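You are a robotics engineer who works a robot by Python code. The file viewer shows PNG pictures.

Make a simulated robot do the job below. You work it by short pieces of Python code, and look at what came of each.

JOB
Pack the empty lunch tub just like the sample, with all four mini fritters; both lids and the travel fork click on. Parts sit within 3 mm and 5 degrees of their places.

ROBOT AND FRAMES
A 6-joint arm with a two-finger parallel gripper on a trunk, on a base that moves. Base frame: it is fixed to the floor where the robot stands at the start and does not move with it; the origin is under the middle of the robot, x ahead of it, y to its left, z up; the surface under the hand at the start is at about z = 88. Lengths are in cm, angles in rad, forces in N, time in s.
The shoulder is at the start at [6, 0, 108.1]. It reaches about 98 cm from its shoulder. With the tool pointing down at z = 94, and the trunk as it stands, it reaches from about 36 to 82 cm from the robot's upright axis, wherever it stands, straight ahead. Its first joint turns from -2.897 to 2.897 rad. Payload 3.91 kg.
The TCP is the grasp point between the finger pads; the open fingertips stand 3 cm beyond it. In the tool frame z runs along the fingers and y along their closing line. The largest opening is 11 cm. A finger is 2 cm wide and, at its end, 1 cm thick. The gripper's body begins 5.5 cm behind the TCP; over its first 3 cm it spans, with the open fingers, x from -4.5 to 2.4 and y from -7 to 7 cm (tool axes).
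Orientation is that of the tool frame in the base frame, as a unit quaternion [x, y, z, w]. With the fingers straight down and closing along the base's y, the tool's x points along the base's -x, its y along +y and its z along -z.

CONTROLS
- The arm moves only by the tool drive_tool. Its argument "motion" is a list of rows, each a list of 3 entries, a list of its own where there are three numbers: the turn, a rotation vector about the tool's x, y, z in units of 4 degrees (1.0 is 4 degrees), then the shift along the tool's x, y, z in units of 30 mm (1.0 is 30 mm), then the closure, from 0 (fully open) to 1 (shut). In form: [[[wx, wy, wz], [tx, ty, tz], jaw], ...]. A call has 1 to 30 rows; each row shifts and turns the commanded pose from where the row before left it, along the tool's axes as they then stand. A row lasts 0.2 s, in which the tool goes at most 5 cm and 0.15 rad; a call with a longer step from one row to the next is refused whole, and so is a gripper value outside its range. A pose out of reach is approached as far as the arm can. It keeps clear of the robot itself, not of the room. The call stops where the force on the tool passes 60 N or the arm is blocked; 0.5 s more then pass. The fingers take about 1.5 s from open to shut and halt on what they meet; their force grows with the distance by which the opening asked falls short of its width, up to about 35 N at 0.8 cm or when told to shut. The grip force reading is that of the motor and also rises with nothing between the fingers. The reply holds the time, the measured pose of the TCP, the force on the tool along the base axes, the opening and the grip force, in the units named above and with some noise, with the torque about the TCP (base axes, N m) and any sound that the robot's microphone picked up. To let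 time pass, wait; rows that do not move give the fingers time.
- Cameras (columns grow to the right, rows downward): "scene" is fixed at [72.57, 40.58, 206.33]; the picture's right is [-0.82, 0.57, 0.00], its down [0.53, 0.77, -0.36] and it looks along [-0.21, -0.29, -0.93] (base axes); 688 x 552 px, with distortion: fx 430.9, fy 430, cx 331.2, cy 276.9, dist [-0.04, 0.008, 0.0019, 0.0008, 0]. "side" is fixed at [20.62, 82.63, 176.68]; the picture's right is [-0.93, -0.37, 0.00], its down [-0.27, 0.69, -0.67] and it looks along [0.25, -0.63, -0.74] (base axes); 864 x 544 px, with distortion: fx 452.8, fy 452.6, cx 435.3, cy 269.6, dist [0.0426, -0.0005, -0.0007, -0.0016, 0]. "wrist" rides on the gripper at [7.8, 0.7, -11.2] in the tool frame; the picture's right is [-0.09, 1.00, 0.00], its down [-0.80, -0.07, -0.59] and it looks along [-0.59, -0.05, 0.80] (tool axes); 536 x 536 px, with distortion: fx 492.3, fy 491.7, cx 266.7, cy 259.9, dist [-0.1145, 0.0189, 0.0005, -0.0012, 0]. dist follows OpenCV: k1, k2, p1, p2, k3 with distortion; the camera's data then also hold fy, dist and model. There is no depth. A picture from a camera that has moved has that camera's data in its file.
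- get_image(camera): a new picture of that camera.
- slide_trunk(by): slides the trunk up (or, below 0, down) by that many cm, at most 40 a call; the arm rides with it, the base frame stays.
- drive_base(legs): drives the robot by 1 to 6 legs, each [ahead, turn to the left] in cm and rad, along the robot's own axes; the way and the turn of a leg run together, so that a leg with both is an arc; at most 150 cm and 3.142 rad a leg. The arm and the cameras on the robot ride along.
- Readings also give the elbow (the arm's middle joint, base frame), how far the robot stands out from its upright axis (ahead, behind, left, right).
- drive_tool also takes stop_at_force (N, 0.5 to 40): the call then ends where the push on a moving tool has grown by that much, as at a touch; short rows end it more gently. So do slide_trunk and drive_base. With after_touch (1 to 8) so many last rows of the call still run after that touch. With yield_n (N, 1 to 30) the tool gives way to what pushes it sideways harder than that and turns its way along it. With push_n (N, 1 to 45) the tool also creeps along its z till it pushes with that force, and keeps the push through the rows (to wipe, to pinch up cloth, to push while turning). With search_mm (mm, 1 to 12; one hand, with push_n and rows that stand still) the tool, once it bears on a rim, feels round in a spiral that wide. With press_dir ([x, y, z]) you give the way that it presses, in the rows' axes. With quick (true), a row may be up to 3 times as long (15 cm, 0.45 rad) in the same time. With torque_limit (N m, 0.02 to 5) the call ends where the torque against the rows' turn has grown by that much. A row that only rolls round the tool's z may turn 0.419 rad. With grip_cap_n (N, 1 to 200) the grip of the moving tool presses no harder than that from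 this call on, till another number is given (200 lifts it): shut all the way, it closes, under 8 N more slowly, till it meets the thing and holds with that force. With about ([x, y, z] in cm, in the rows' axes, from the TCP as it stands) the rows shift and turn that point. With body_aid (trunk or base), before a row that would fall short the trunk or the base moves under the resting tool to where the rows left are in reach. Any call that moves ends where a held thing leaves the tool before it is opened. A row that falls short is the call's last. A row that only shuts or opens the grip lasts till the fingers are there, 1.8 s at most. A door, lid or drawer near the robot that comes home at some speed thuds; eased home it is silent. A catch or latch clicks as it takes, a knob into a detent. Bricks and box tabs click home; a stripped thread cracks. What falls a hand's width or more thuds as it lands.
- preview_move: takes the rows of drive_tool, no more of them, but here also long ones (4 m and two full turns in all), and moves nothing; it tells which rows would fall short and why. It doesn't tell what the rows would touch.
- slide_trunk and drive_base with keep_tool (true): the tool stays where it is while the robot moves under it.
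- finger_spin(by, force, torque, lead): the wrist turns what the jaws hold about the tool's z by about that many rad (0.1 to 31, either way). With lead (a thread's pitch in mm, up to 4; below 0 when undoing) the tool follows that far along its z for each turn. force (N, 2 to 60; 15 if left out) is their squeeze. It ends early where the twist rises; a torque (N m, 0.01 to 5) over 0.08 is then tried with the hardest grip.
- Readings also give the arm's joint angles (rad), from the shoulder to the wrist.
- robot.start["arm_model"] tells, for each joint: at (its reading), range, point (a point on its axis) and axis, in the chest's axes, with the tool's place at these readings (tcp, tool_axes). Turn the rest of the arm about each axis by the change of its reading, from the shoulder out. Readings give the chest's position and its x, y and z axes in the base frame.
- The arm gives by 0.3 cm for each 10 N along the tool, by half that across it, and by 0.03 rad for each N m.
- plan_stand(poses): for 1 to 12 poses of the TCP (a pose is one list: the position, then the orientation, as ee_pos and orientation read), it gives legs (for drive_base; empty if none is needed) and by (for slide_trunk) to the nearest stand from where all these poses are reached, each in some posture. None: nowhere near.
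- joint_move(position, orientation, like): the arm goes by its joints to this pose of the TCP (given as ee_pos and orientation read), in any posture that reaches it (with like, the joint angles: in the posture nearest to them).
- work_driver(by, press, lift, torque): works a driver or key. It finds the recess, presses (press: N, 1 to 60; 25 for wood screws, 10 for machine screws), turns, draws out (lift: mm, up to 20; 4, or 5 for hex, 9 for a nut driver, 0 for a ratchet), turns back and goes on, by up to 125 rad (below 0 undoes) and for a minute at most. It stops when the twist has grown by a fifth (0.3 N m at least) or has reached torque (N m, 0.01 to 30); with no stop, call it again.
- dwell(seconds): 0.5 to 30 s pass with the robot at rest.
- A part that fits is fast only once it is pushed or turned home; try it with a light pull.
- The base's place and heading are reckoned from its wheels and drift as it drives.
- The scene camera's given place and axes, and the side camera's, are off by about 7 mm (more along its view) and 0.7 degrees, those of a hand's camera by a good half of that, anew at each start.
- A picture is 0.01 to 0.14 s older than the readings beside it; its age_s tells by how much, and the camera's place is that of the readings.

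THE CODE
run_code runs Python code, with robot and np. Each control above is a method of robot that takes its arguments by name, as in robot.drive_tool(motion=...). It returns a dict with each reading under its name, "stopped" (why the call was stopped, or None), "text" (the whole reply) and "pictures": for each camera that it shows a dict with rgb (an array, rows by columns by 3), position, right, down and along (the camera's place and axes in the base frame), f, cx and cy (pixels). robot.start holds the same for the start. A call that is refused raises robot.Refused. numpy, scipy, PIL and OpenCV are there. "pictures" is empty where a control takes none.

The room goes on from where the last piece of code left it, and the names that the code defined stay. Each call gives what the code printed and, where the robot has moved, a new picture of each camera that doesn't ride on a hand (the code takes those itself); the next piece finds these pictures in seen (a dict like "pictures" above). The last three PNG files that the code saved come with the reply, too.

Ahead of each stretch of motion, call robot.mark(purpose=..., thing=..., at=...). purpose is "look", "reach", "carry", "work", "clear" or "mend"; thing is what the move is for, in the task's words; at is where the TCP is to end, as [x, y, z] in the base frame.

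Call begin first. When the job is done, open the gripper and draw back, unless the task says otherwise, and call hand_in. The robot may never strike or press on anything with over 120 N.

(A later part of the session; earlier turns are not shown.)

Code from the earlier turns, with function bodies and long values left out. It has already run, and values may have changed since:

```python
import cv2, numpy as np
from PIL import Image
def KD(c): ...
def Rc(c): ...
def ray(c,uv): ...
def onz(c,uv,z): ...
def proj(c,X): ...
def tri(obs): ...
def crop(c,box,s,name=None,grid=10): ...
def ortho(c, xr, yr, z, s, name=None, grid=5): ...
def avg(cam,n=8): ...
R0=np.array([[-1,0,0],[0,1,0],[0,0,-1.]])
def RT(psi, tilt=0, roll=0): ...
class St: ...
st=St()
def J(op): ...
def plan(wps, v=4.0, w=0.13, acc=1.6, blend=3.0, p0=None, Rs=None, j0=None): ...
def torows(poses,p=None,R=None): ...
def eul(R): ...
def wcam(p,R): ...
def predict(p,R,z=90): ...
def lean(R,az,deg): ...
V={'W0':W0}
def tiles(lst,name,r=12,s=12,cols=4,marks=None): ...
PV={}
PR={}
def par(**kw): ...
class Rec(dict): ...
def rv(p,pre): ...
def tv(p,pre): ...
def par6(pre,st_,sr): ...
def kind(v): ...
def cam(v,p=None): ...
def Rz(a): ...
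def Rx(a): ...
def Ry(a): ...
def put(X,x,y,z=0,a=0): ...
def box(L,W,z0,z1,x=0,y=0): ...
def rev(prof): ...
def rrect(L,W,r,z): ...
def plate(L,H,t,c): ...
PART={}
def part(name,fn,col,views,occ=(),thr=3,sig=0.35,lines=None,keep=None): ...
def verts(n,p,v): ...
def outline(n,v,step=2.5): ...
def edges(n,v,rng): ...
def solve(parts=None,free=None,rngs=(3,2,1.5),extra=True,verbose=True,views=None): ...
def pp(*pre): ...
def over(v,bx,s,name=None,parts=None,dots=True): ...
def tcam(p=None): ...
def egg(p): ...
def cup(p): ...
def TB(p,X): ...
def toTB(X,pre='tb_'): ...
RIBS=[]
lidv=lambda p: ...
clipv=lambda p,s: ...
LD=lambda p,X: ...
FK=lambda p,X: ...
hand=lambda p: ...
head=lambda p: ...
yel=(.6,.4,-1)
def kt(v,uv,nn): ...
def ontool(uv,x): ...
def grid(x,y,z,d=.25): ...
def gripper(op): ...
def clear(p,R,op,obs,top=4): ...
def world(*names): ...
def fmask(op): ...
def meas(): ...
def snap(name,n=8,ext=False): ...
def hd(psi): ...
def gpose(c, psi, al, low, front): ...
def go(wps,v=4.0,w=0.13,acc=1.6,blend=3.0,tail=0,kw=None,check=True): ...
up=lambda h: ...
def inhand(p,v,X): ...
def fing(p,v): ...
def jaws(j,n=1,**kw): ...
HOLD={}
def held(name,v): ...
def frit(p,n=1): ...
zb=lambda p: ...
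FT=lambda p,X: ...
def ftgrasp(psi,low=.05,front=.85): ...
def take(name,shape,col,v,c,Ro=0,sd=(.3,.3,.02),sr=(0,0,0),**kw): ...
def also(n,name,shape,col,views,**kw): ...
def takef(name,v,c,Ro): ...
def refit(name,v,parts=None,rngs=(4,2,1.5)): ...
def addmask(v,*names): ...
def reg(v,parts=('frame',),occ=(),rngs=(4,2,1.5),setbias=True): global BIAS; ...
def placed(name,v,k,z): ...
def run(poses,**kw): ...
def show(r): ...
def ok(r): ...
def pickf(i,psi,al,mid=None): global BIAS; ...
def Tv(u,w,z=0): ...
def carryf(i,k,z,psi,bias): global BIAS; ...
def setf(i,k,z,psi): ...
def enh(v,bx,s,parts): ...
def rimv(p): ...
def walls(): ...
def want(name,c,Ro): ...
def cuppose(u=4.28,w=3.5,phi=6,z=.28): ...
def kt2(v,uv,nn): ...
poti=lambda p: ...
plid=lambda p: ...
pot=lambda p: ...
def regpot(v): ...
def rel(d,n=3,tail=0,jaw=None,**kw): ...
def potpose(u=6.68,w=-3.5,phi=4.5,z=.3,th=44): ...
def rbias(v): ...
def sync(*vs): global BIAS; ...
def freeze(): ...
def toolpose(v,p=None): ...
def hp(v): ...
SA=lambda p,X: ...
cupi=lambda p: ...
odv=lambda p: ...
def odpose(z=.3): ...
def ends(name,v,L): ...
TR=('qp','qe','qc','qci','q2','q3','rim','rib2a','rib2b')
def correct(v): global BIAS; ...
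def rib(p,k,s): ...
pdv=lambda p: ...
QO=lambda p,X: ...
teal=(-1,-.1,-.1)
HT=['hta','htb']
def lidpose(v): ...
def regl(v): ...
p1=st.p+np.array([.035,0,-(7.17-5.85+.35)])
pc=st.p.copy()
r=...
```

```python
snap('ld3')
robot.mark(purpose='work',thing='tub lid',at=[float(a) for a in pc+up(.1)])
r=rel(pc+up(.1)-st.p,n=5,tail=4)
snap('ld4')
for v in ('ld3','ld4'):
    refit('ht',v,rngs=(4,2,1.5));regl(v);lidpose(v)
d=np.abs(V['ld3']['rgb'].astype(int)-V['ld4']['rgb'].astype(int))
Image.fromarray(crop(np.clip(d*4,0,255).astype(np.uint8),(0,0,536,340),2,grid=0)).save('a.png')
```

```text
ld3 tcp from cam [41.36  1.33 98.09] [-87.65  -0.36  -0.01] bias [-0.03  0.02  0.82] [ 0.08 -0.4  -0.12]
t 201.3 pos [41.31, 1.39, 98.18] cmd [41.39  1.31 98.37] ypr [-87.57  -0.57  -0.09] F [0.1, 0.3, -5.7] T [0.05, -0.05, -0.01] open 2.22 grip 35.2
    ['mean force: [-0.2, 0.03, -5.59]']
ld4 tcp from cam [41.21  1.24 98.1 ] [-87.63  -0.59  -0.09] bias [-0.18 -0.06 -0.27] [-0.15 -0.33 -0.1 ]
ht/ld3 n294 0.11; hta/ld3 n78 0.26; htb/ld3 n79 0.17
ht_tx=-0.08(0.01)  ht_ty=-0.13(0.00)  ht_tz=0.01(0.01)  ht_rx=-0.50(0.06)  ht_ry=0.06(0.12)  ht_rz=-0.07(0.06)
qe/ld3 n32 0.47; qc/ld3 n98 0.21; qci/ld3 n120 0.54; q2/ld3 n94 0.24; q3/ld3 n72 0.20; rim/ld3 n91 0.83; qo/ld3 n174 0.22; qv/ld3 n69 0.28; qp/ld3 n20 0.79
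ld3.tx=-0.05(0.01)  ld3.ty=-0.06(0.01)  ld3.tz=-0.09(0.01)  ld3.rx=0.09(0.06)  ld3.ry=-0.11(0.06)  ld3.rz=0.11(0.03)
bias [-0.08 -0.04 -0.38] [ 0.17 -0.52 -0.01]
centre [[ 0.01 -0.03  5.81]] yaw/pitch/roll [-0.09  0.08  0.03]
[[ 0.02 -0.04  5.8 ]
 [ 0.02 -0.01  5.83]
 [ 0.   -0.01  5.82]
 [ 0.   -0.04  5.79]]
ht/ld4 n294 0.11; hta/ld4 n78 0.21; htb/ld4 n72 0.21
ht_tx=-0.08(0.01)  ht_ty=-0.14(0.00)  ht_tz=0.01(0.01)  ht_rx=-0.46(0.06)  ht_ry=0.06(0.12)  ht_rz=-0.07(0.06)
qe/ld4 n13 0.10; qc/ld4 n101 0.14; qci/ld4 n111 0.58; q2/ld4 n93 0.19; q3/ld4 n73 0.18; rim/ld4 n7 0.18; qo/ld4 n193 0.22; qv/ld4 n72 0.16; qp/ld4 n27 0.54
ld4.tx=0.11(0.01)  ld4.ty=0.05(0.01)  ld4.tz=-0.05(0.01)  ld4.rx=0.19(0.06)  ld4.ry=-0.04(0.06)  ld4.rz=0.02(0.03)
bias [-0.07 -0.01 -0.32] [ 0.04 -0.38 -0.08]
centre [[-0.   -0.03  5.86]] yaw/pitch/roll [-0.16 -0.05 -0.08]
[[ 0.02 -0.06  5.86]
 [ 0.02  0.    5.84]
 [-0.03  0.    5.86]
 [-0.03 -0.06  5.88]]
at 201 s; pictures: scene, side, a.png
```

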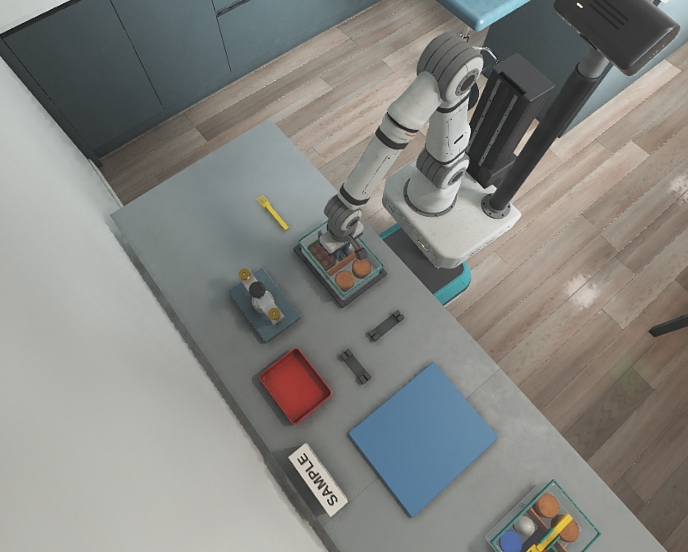

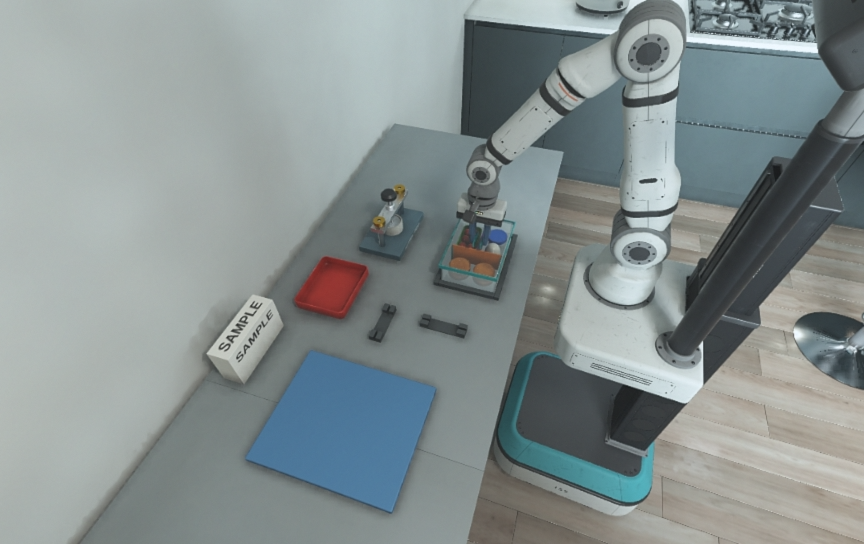

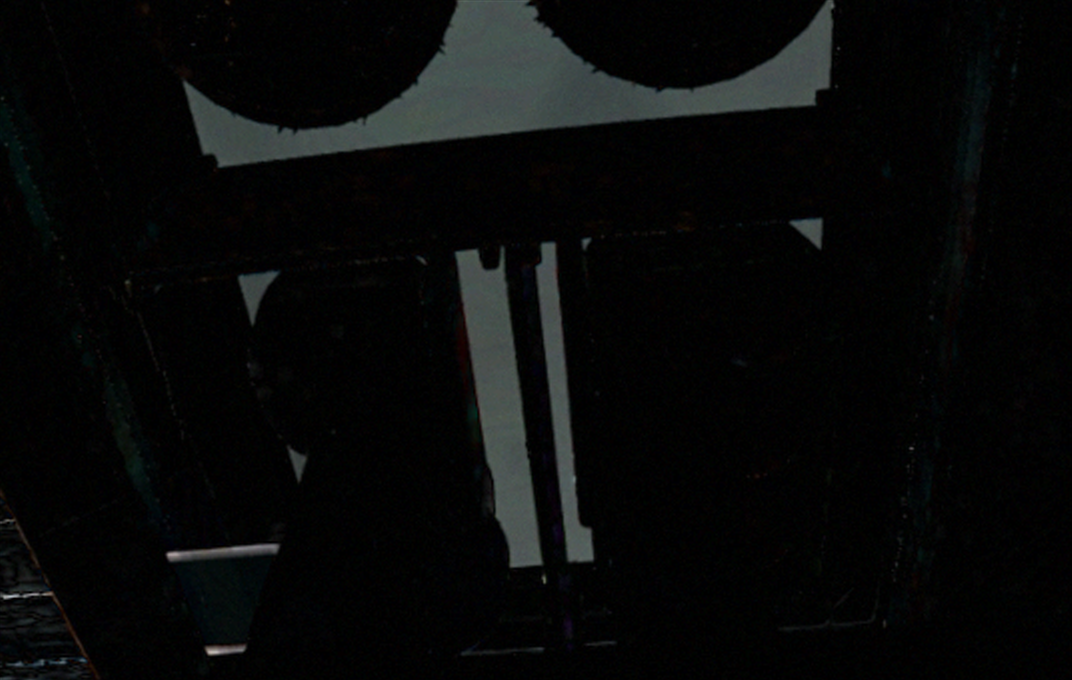

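```python
robot.mark(purpose='clear',thing='tub lid',at=[float(a) for a in pc+up(3.5)])
r=rel([0,0,-.22],n=2)
r=jaws(J(3.4))
psi=PV['fk_a'];R=RT(psi)
pg=np.array([PV['fk_x'],PV['fk_y'],PV['zt']])+3.95*hd(psi)+up(3.2)
robot.mark(purpose='reach',thing='travel fork',at=[float(a) for a in pg])
BIAS=np.array([-.07,0,-.1]);p0=st.p+BIAS
ok(go([(p0+up(4),None,None),(np.array([46,-14,p0[2]+3.5]),R,None),(pg+up(5.5),R,J(3.4))],v=3.5,acc=1.1,blend=[2,5],tail=1))
snap('fka',ext=True)
for n in ('fork','head'):PART[n]['views']=['fka']
for k,s in (('fk_x',.3),('fk_y',.3),('fk_a',1)):PR[k]=(PV[k],s)
solve(['fork','head'],free=['fk_x','fk_y','fk_a'],extra=False,rngs=(6,3,2))
solve(['fork','head'],free=['fk_','fka.'],extra=False,rngs=(2,1.5));pp('fk_');pp('fka.')
over('fka',(150,0,380,340),3.2,'a.png')
```

```text
t 201.8 pos [41.33, 1.4, 98.15] cmd [41.39  1.31 98.15] ypr [-87.57  -0.48  -0.17] F [-0.7, 0.4, -0.8] T [0.21, 0.11, 0.09] open 2.22 grip 35.2
t 202.6 pos [41.21, 1.49, 98.05] cmd [41.39  1.31 98.15] ypr [-87.57  -0.48  -0.17] F [0.0, -0.1, -0.5] T [-0.04, -0.02, 0.02] open 3.4 grip 0.1
    ['mean force: [0.02, -0.39, -0.05]']
rows 13 t 205.4 pos [48.35, -20.82, 96.88] cmd [ 48.53 -20.87  96.9 ] ypr [-87.08  -0.09   0.24] F [0.5, -1.0, -0.3] T [0.02, -0.01, 0.0] open 3.4 grip 0.0
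fka tcp from cam [ 48.45 -20.87  96.88] [-87.13  -0.14   0.28] bias [-0.09  0.   -0.02] [-0.12 -0.29 -0.17]
fork/fka n174 0.55; head/fka n56 0.37
fork/fka n199 0.10; head/fka n53 0.11
fk_x=48.29(0.09)  fk_y=-16.91(0.09)  fk_a=-87.00(0.12)  fk_L=10.93(0.06)  fk_W=1.35(0.01)  fk_h=0.87(0.11)  fk_T=14.88(0.08)  fk_V=2.34(0.02)  fk_g=0.32(0.11)
fka.tx=-0.00(0.09)  fka.ty=-0.00(0.09)  fka.tz=-0.03(0.08)  fka.rx=0.00(0.10)  fka.ry=0.01(0.10)  fka.rz=0.00(0.10)
at 205 s; pictures: scene, side, a.png
```

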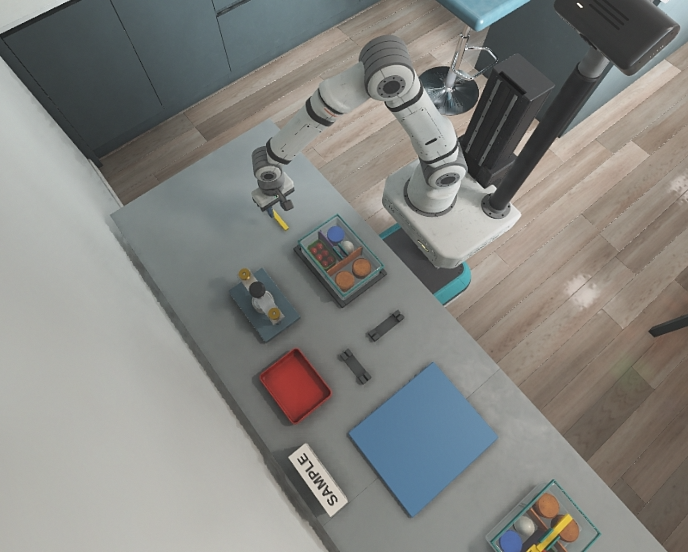

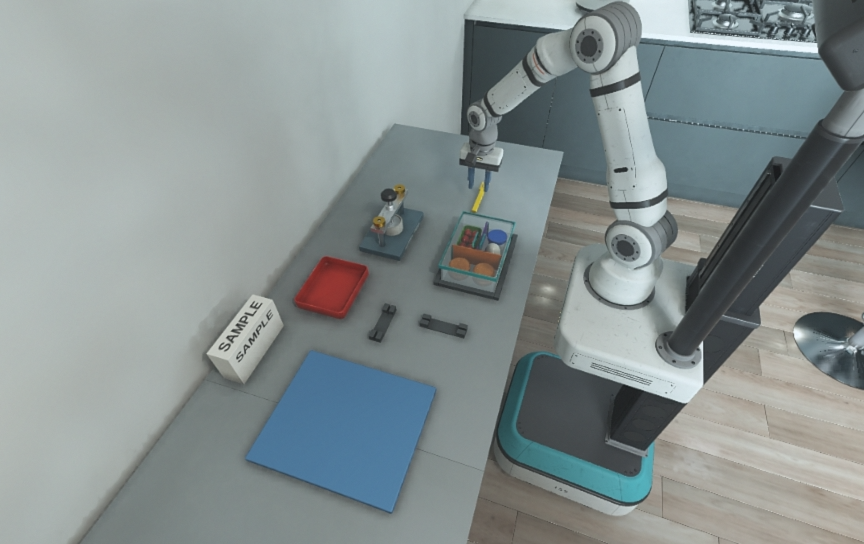

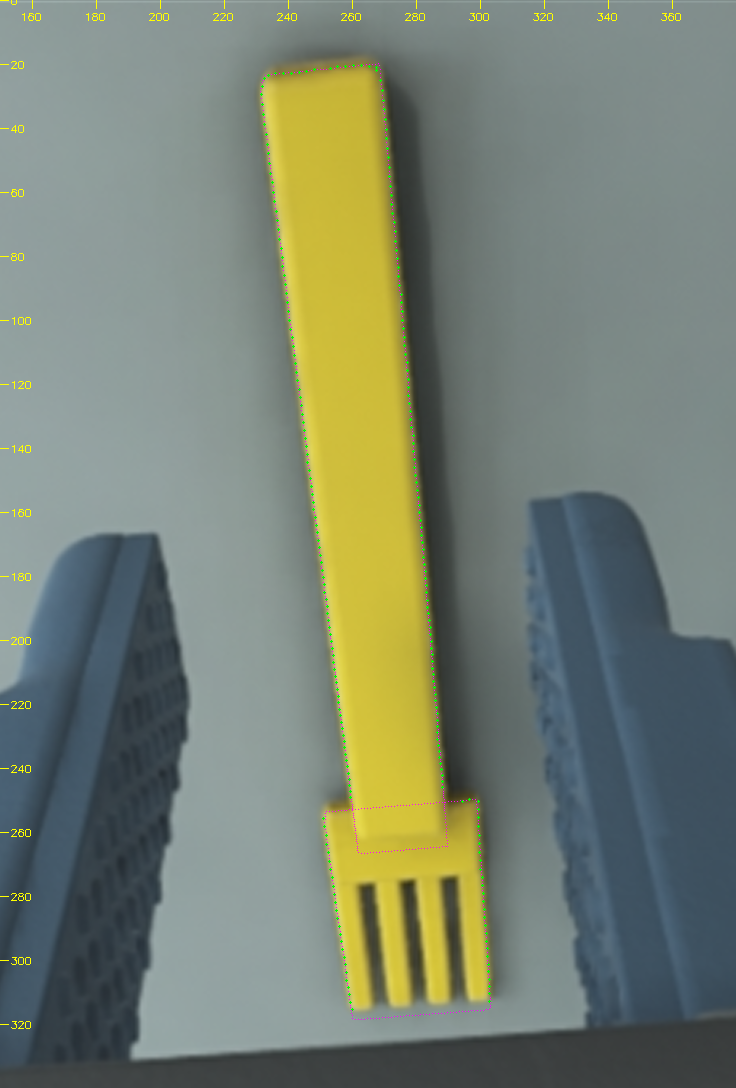

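```python
BIAS=toolpose('fka')[0]-st.p
pg=np.array([PV['fk_x'],PV['fk_y'],PV['zt']])+3.95*hd(PV['fk_a'])+up(3.15)
r=go([(pg,None,J(2.5))],v=1.5,acc=.4,tail=1)
snap('fkb')
for n in ('fork','head'):PART[n]['views']=['fka','fkb']
solve(['fork','head'],free=['fkb.'],extra=False,rngs=(6,3,2))
for k in ('fk_T','fk_L'):PR[k]=(PV[k]-.15,.2);PV[k]-=.15
solve(['fork','head'],free=['fk_','fka.','fkb.'],extra=False,rngs=(2,1.5));pp('fk_');pp('fkb.')
print(Rz(PV['fk_a']).T@(toolpose('fkb')[0]-FK(PV,np.zeros((1,3)))[0]),eul(toolpose('fkb')[1]))
over('fkb',(150,0,380,340),3.2,'a.png')
over('D',(140,105,390,175),5,'b.png',parts=['sfork','shead','sclipa','sclipb'],dots=False)
```

```text
rows 9 t 207.5 pos [48.47, -20.79, 91.34] cmd [ 48.59 -20.85  91.3 ] ypr [-87.08  -0.25   0.24] F [-1.0, -0.1, 0.6] T [0.02, 0.0, 0.0] open 2.52 grip 0.0
fkb tcp from cam [ 48.49 -20.85  91.29] [-87.05  -0.22   0.18] bias [-0.1   0.   -0.02] [-0.21 -0.19 -0.09]
fork/fka n198 0.09; fork/fkb n222 0.18; head/fka n54 0.10
fork/fka n198 0.13; fork/fkb n217 0.15; head/fka n71 0.11
fk_x=48.28(0.06)  fk_y=-16.90(0.06)  fk_a=-86.94(0.09)  fk_L=10.77(0.07)  fk_W=1.35(0.01)  fk_h=0.85(0.10)  fk_T=14.64(0.10)  fk_V=2.34(0.02)  fk_g=0.30(0.10)
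fkb.tx=0.00(0.06)  fkb.ty=-0.01(0.06)  fkb.tz=0.04(0.08)  fkb.rx=-0.00(0.10)  fkb.ry=-0.01(0.10)  fkb.rz=-0.04(0.08)
[3.967 0.    3.229] [-87.09  -0.23   0.18]
at 207 s; pictures: scene, side, a.png, b.png
```

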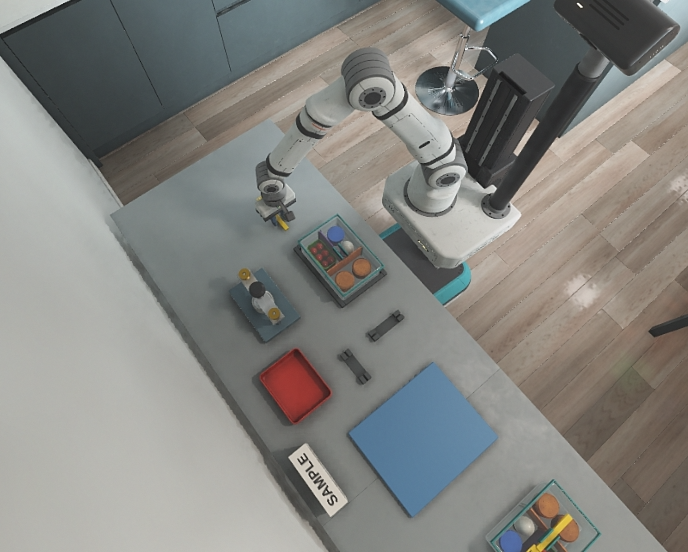

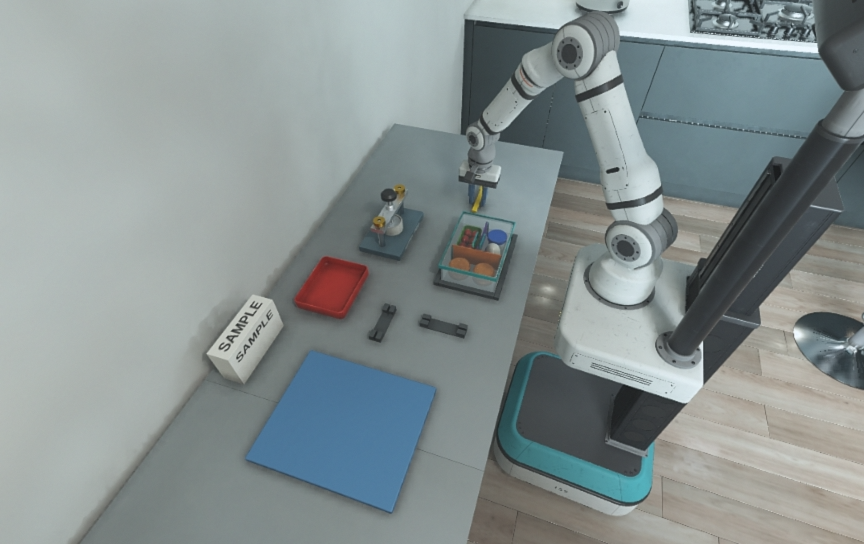

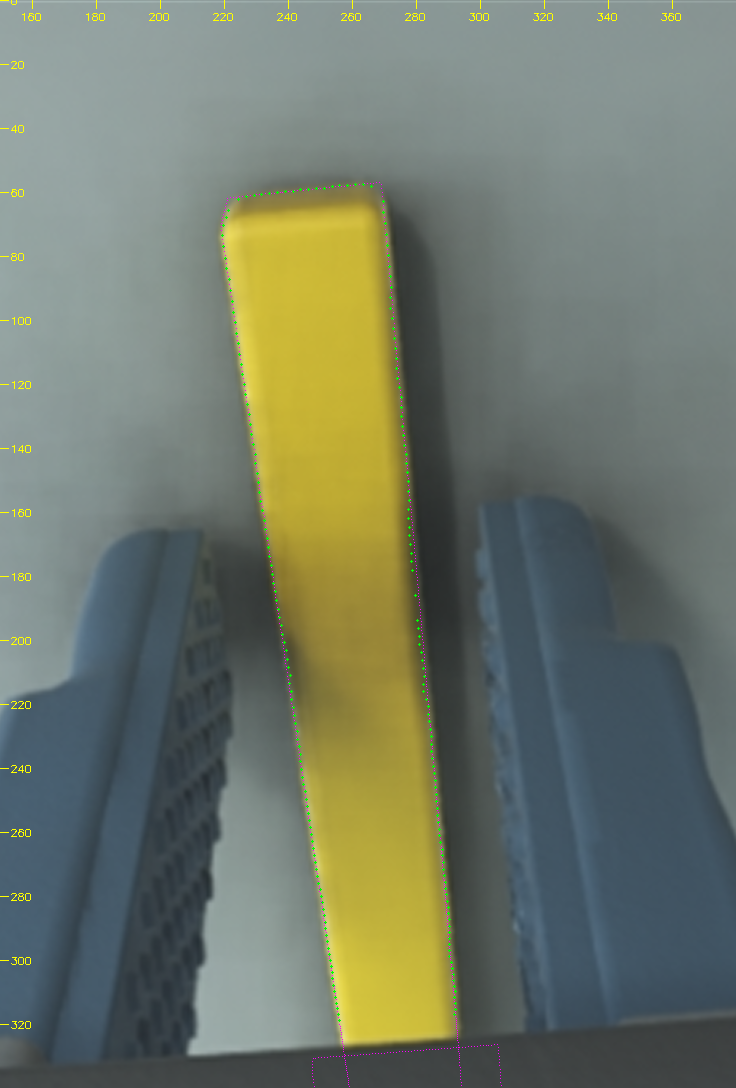

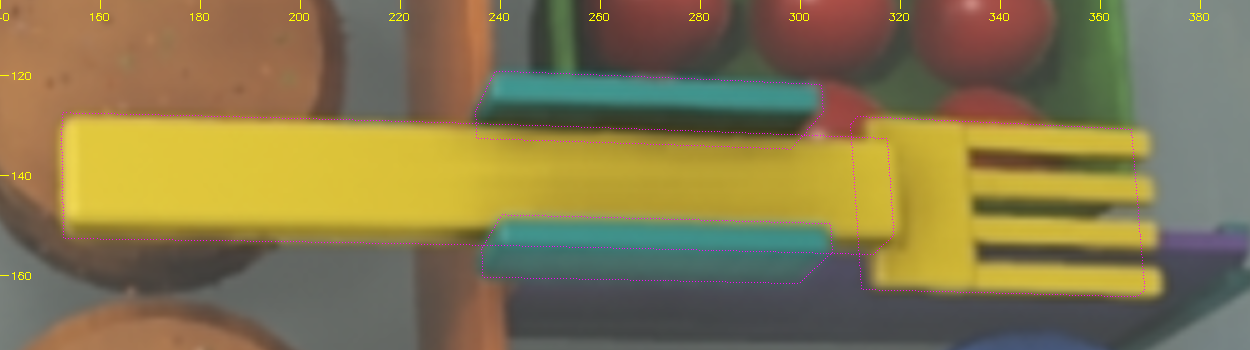

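```python
r=jaws(1.,grip_cap_n=200)
assert 1.0<r['opening']<1.5
snap('fkc')
for n in ('fork','head'):PART[n]['views']=[]
cf=FK(PV,np.zeros((1,3)))[0]+toolpose('fkc')[0]-toolpose('fkb')[0]
take('hf',hand,yel,'fkc',cf,PV['fk_a'],sd=(.08,.1,.04),sr=(.2,.2,.5))
refit('hf','fkc',rngs=(5,3,2,1.5))
print(HOLD['hf'](PV)[0], eul(HOLD['hf'](PV)[1]))
ctf=np.array(TB(PV,[-7.48,-.03,5.84+1.0])).reshape(3)
pt,Rt=want('hf',ctf,PV['tb_a']-.1);print(pt,eul(Rt))
robot.mark(purpose='carry',thing='travel fork',at=[float(a) for a in pt])
BIAS=np.array([-.08,0,-.05]);p0=st.p+BIAS
ok(go([(np.array([p0[0],p0[1],pt[2]+3.8]),None,None),(pt+up(3.8),Rt,None),(pt+up(1.95),Rt,None)],v=3.5,acc=1.,blend=[4,1.6],tail=1))
snap('fk1',ext=True)
refit('hf','fk1',rngs=(5,3,2,1.5))
print(HOLD['hf'](PV)[0], eul(HOLD['hf'](PV)[1]))
par(ql_u=(0,.03),ql_w=(-.03,.03),ql_z=(5.84,.03),ql_a=(-.1,.1))
QL=lambda p,X:TB(p,X@Rz(p['ql_a']).T+[p['ql_u'],p['ql_w'],p['ql_z']])
part('qlid',lambda p:QL(p,lidv(p)),teal,[]);part('qla',lambda p:QL(p,clipv(p,1)),teal,[]);part('qlb',lambda p:QL(p,clipv(p,-1)),teal,[])
reg('fk1',('qlid','qla','qlb','q2','q3','qo','qc'),occ=['hf'],rngs=(8,5,3,2,1.5))
def forkpose(v):
    c,Ro=held('hf',v);print(np.round(toTB([c+Ro[:,0]*s for s in (0,5.3,9.65,14.7)]),2),np.round(np.array(eul(Ro@R0))-[PV['tb_a'],0,0],2))
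forkpose('fk1')
over('fk1',(0,0,536,340),2.2,'a.png',parts=['hf','qlid','qla','qlb','q2','q3','qo','qc'])
```

```text
t 208.2 pos [48.48, -20.79, 91.31] cmd [ 48.59 -20.85  91.3 ] ypr [-87.08  -0.25   0.24] F [0.1, 0.3, -0.1] T [0.0, 0.02, -0.01] open 1.28 grip 35.1
    ['mean force: [-0.46, -0.17, -0.12]']
fkc tcp from cam [ 48.51 -20.86  91.26] [-87.05  -0.22   0.16] bias [-0.08 -0.01 -0.05] [-0.21 -0.17 -0.09]
hf/fkc n118 0.10
hf_tx=0.01(0.01)  hf_ty=0.02(0.01)  hf_tz=0.01(0.04)  hf_rx=0.03(0.19)  hf_ry=-0.01(0.20)  hf_rz=-0.14(0.08)
[3.973 0.    3.205] [0.03 0.21 0.13]
[41.129  4.83  98.158] [-87.24  -0.21   0.13]
rows 16 t 211.6 pos [41.1, 4.92, 100.24] cmd [ 41.21   4.83 100.16] ypr [-87.41  -0.17   0.48] F [0.6, 0.2, 0.2] T [-0.03, -0.03, 0.01] open 1.28 grip 34.7
fk1 tcp from cam [41.17  4.84 99.97] [-87.48  -0.26   0.62] bias [-0.04  0.01 -0.19] [-0.02 -0.49 -0.23]
hf/fk1 n119 0.14
hf_tx=0.00(0.01)  hf_ty=0.02(0.01)  hf_tz=0.00(0.04)  hf_rx=0.01(0.19)  hf_ry=-0.01(0.20)  hf_rz=-0.20(0.08)
[3.976 0.001 3.211] [0.09 0.21 0.15]
qlid/fk1 n247 0.31; qlb/fk1 n15 0.63; q2/fk1 n71 0.23; q3/fk1 n77 0.14; qo/fk1 n133 0.26; qc/fk1 n53 0.12
fk1.tx=-0.03(0.01)  fk1.ty=-0.04(0.01)  fk1.tz=0.06(0.01)  fk1.rx=0.01(0.07)  fk1.ry=-0.15(0.06)  fk1.rz=0.09(0.03)
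bias [-0.08 -0.03 -0.13] [-0.01 -0.64 -0.14]
[[-7.45  0.02  8.7 ]
 [-2.15 -0.01  8.7 ]
 [ 2.2  -0.03  8.71]
 [ 7.25 -0.06  8.71]] [-0.3  -0.04  0.62]
at 212 s; pictures: scene, side, a.png
```

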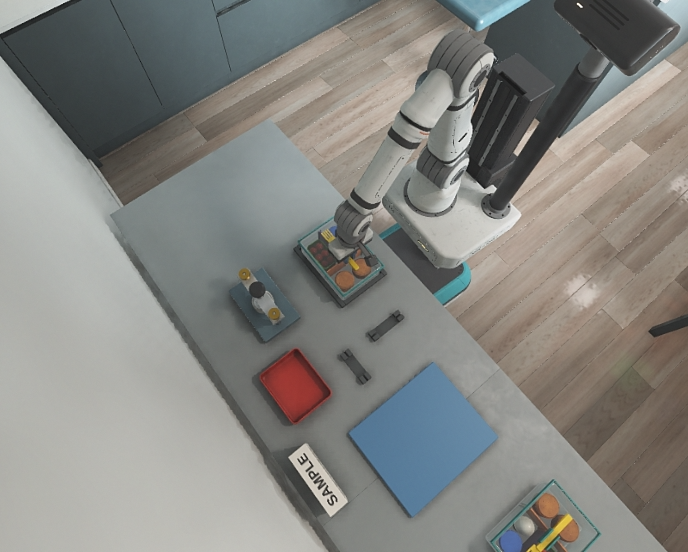

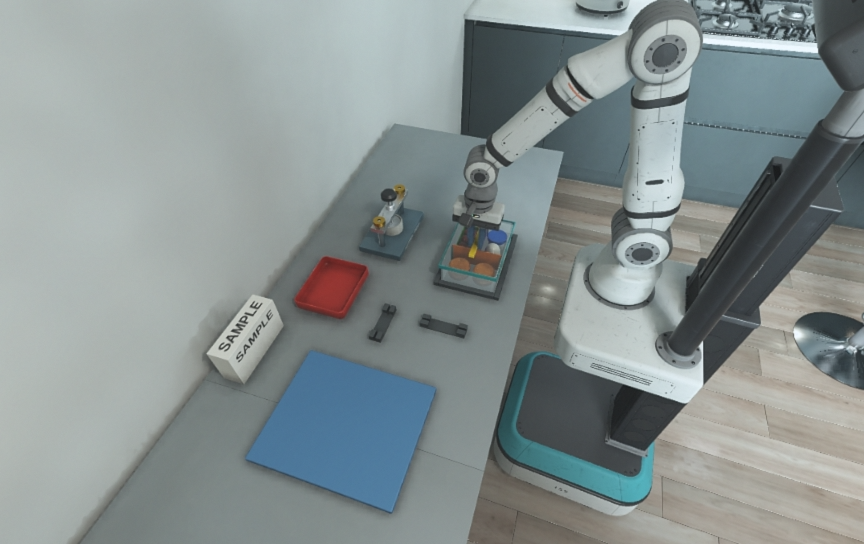

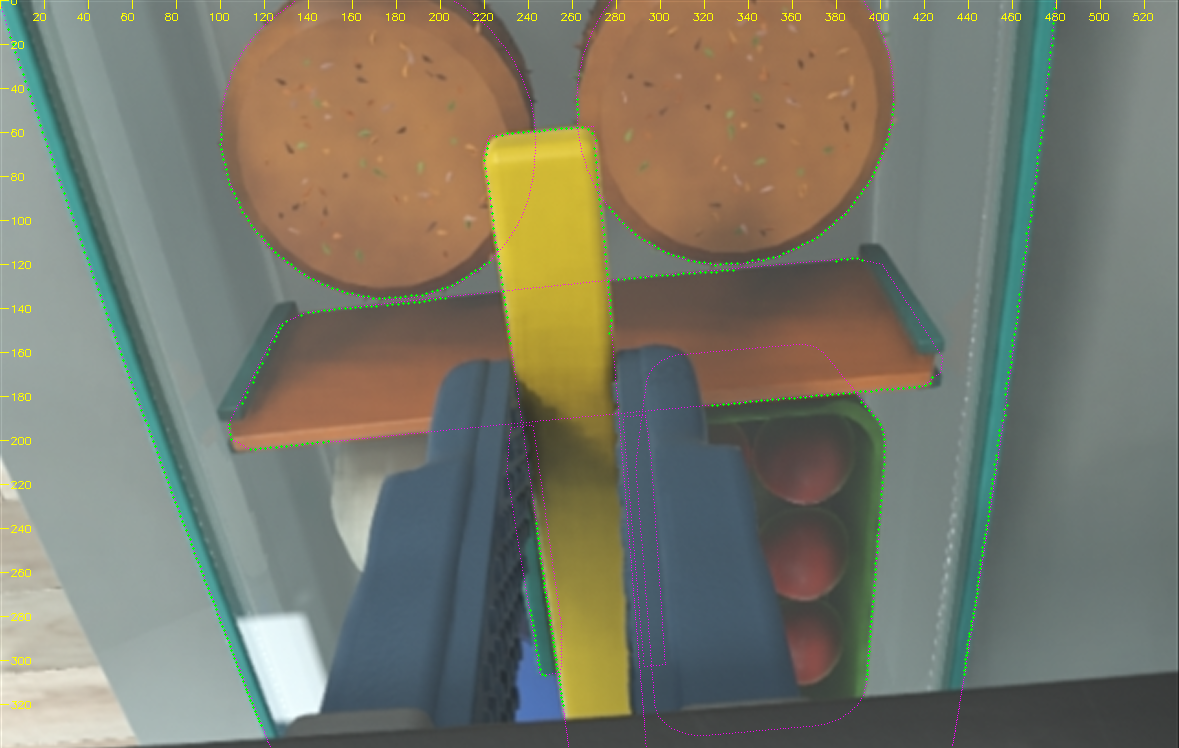

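```python
p1=st.p+np.array([-.005,.02,-(8.70-6.84+.35)])
BIAS=np.zeros(3)
r=go([(p1,None,None)],v=.28,acc=.12,tail=2,kw=dict(stop_at_force=5))
print(r['text'][-250:])
snap('fk2')
refit('hf','fk2',rngs=(5,3,2,1.5))
reg('fk2',('qlid','qla','qlb','q2','q3','qo','qc'),occ=['hf'],rngs=(8,5,3,2,1.5));forkpose('fk2')
over('fk2',(0,0,536,340),2.2,'a.png',parts=['hf','qlid','qla','qlb','q2','q3','qo','qc'],dots=False)
```

```text
rows 13 t 214.3 pos [41.1, 4.94, 98.28] cmd [41.2   4.85 97.95] ypr [-87.41  -0.25   0.4 ] F [0.3, -0.7, 1.2] T [0.03, 0.1, -0.03] open 1.28 grip 35.1
    ['heard: snap', "stopped in row 11: the force on the tool changed by as much as was asked; the commanded pose now lies on the row's line, as far along as the tool got"]
1, -0.06, 108.07]
chest axes: [[1.0, 0.0, -0.0001], [0.0, 1.0, 0.0], [0.0001, 0.0, 1.0]]
heard: snap
stopped in row 11: the force on the tool changed by as much as was asked; the commanded pose now lies on the row's line, as far along as the tool got
fk2 tcp from cam [41.12  4.77 98.13] [-87.51  -0.18   0.37] bias [-0.08 -0.08 -0.15] [ 0.05 -0.24 -0.27]
hf/fk2 n107 0.37
hf_tx=0.00(0.01)  hf_ty=0.03(0.01)  hf_tz=0.00(0.04)  hf_rx=0.01(0.20)  hf_ry=-0.03(0.20)  hf_rz=-1.34(0.09)
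qlid/fk2 n218 0.29; qlb/fk2 n9 0.71; q2/fk2 n66 0.21; q3/fk2 n69 0.19; qo/fk2 n113 0.18; qc/fk2 n42 0.13
fk2.tx=-0.01(0.01)  fk2.ty=0.03(0.01)  fk2.tz=0.02(0.01)  fk2.rx=-0.00(0.07)  fk2.ry=-0.16(0.06)  fk2.rz=0.16(0.04)
bias [-0.09 -0.05 -0.13] [ 0.04 -0.4  -0.11]
[[-7.45 -0.    6.83]
 [-2.15 -0.13  6.83]
 [ 2.19 -0.24  6.83]
 [ 7.24 -0.36  6.83]] [-1.41  0.01  0.38]
at 214 s; pictures: scene, side, a.png
```

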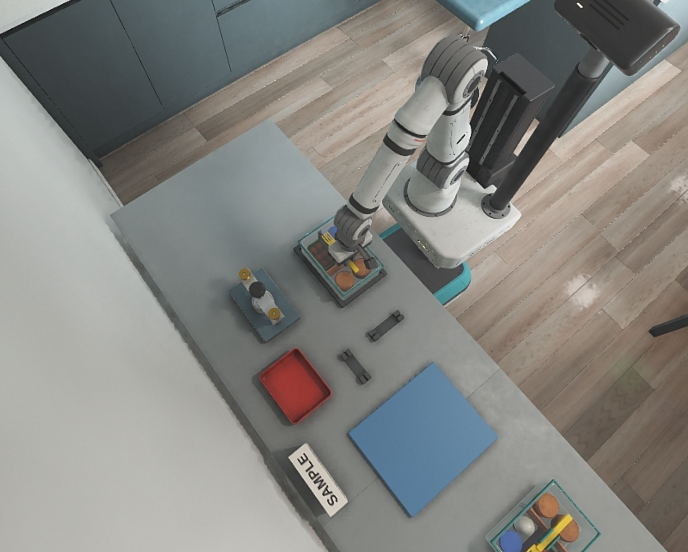

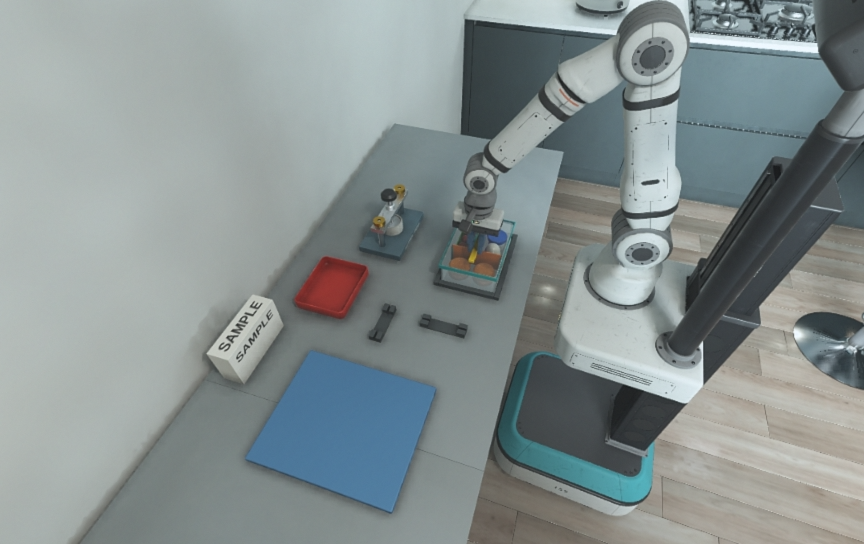

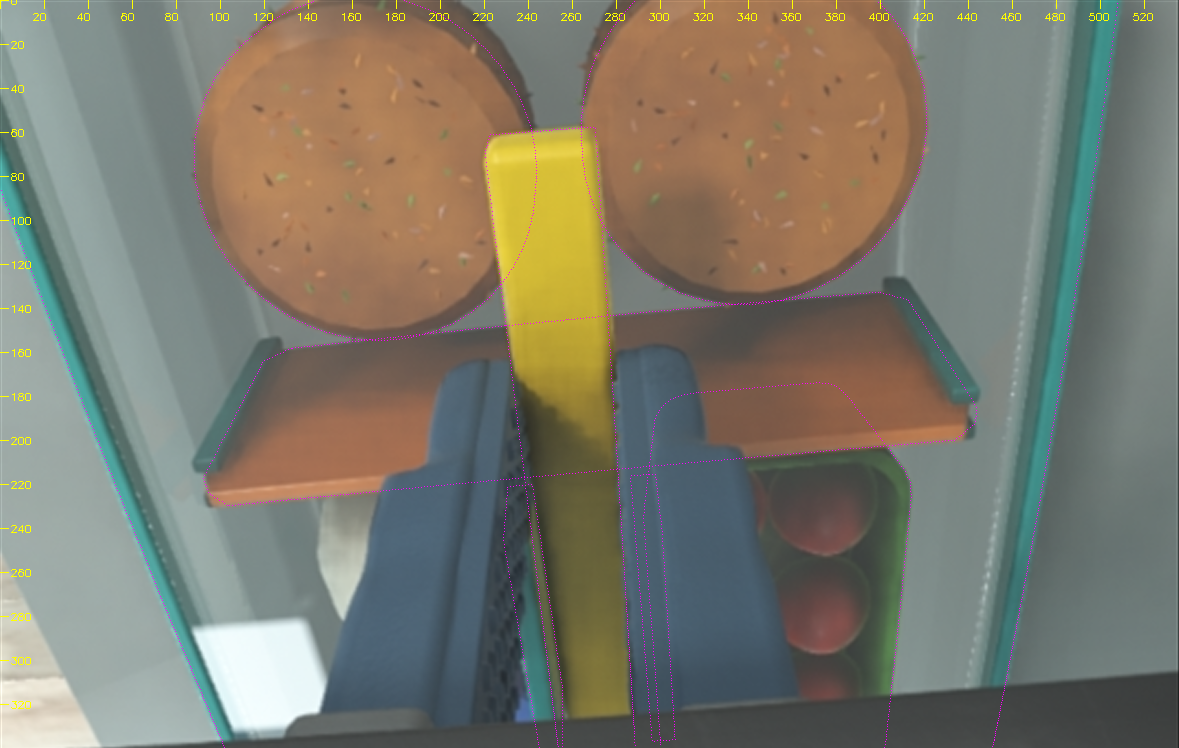

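```python
pc=st.p.copy()
robot.mark(purpose='work',thing='travel fork',at=[float(a) for a in pc+up(.13)])
r=rel([0,0,.13],n=2,tail=4)
snap('fk3')
d=np.abs(V['fk2']['rgb'].astype(int)-V['fk3']['rgb'].astype(int))
Image.fromarray(crop(np.clip(d*4,0,255).astype(np.uint8),(0,0,536,340),2,grid=0)).save('a.png')
```

```text
t 215.6 pos [41.1, 4.93, 98.29] cmd [41.21  4.85 98.41] ypr [-87.41  -0.17   0.32] F [0.4, -0.8, -1.9] T [0.06, 0.09, -0.01] open 1.28 grip 35.2
    ['mean force: [0.34, -0.52, -1.91]']
fk3 tcp from cam [41.13  4.76 98.13] [-87.53  -0.11   0.4 ] bias [-0.08 -0.09 -0.28] [ 0.12 -0.26 -0.28]
at 216 s; pictures: scene, side, a.png
```

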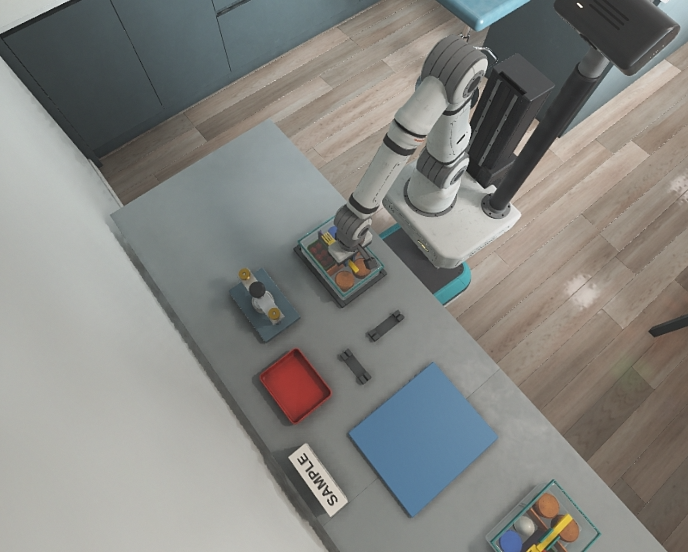

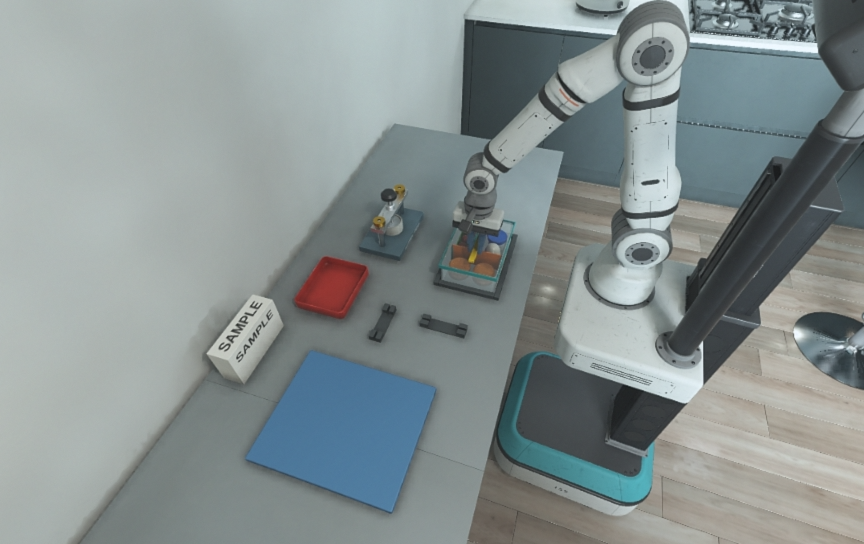

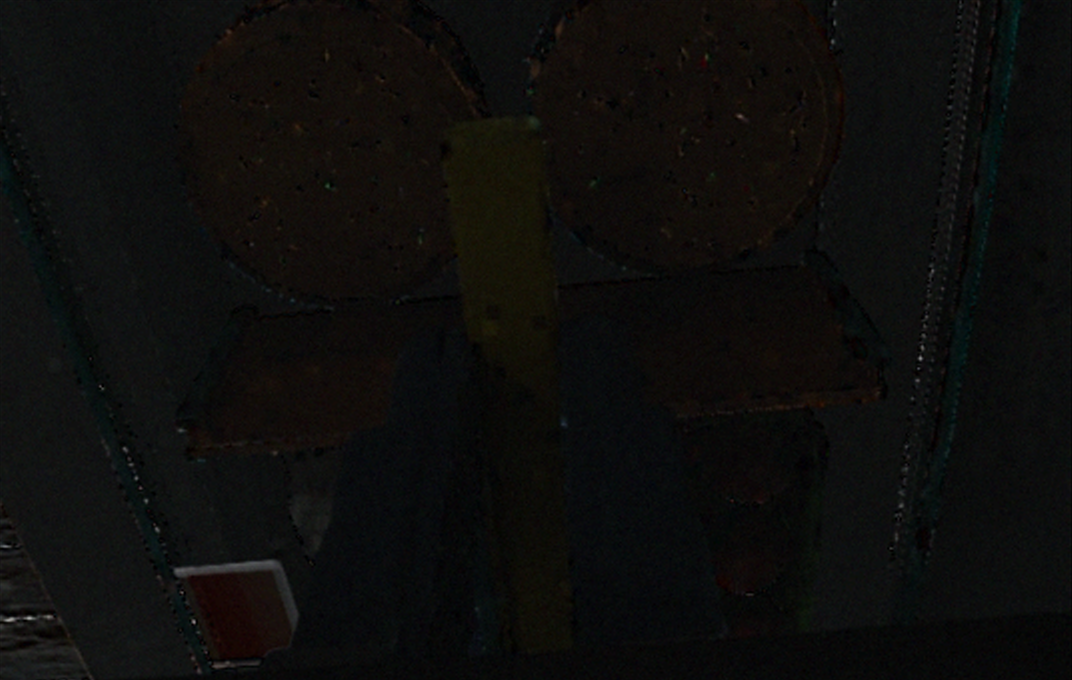

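```python
pe=pc+up(15)-5.5*hd(PV['tb_a'])
robot.mark(purpose='clear',thing='travel fork',at=[float(a) for a in pe])
r=rel([0,0,-.08],n=1)
r=jaws(J(2.6))
ok(go([(pc+up(4),None,J(5)),(pe,None,0.)],v=3,acc=.9,blend=2,tail=1))
snap('fin',ext=True)
par(qf_u=(-7.46,.3),qf_w=(-.03,.3),qf_z=(6.84,.03),qf_a=(-.1,2))
QF=lambda p,X:TB(p,X@Rz(p['qf_a']).T+[p['qf_u'],p['qf_w'],p['qf_z']])
part('qf',lambda p:QF(p,hand(p)),yel,['fin'],occ=['qla','qlb','qfh']);part('qfh',lambda p:QF(p,head(p)),yel,['fin'],occ=['qf'])
reg('fin',('qlid','qla','qlb','qo'),occ=['qf','qfh'],rngs=(8,5,3,2,1.5))
for n in ('q2','q3','qc','qp','qe'):
    PART[n]['views']=['fin'];PART[n]['occ']+=[(o,'fin') for o in ('qf','qfh','qla','qlb','qo')]
    for k in ('_u','_w'):PR[n+k]=(PV[n+k],.3)
solve(['qf','qfh','q2','q3','qc','qp','qe'],free=['qf_']+[n+k for n in ('q2','q3','qc','qp','qe') for k in ('_u','_w')],extra=False,rngs=(4,2,1.5))
for n in ('qf_','q2_','q3_','qc_','qp_','qe_'):pp(n)
Image.fromarray(crop(V['fin'],(90,0,440,340),3,grid=0)).save('a.png')
over('fin',(90,0,440,340),3,'b.png',dots=False)
```

```text
t 215.9 pos [41.1, 4.93, 98.29] cmd [41.21  4.85 98.33] ypr [-87.41  -0.17   0.32] F [-0.5, -0.4, -2.4] T [0.05, 0.08, -0.02] open 1.28 grip 35.4
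t 216.7 pos [41.11, 4.77, 98.41] cmd [41.21  4.85 98.33] ypr [-87.41  -0.42   0.56] F [0.6, -0.2, -0.4] T [-0.03, 0.0, 0.01] open 2.61 grip 0.1
    ['mean force: [0.08, -0.07, -0.67]']
rows 10 t 218.8 pos [40.86, 10.5, 113.34] cmd [ 41.03  10.39 113.41] ypr [-87.57  -0.42   0.56] F [-1.1, -0.1, -0.3] T [0.01, -0.02, 0.01] open 11.0 grip 0.1
fin tcp from cam [ 40.84  10.41 113.26] [-87.44  -0.4    0.77] bias [-0.18  0.02 -0.16] [-0.16 -0.64 -0.19]
qlid/fin n295 0.40; qla/fin n5 0.34; qlb/fin n26 0.20; qo/fin n79 0.16
fin.tx=-0.12(0.03)  fin.ty=-0.02(0.03)  fin.tz=-0.14(0.04)  fin.rx=-0.00(0.08)  fin.ry=0.01(0.08)  fin.rz=-0.01(0.07)
bias [-0.3 -0.  -0.3] [-0.16 -0.63 -0.2 ]
qf/fin n64 0.11; qfh/fin n52 0.16; q2/fin n30 0.23; q3/fin n28 0.09; qc/fin n60 0.10; qp/fin n50 0.11; qe/fin n33 0.19
qf_u=-7.36(0.03)  qf_w=-0.10(0.01)  qf_z=6.86(0.03)  qf_a=-0.25(0.07)
q2_u=-6.05(0.02)  q2_w=-3.24(0.01)  q2_z=2.00(0.02)
q3_u=-6.08(0.01)  q3_w=3.10(0.01)  q3_z=2.00(0.03)
qc_u=4.10(0.02)  qc_w=3.38(0.01)  qc_z=0.37(0.01)  qc_a=-0.04(0.03)
qp_u=6.52(0.02)  qp_w=-3.68(0.02)  qp_z=3.28(0.01)
qe_u=1.42(0.02)  qe_w=-3.68(0.01)  qe_z=0.23(0.02)  qe_rx=0.05(0.03)  qe_ry=-0.05(0.03)  qe_rz=0.00(0.00)
at 219 s; pictures: scene, side, a.png, b.png
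```

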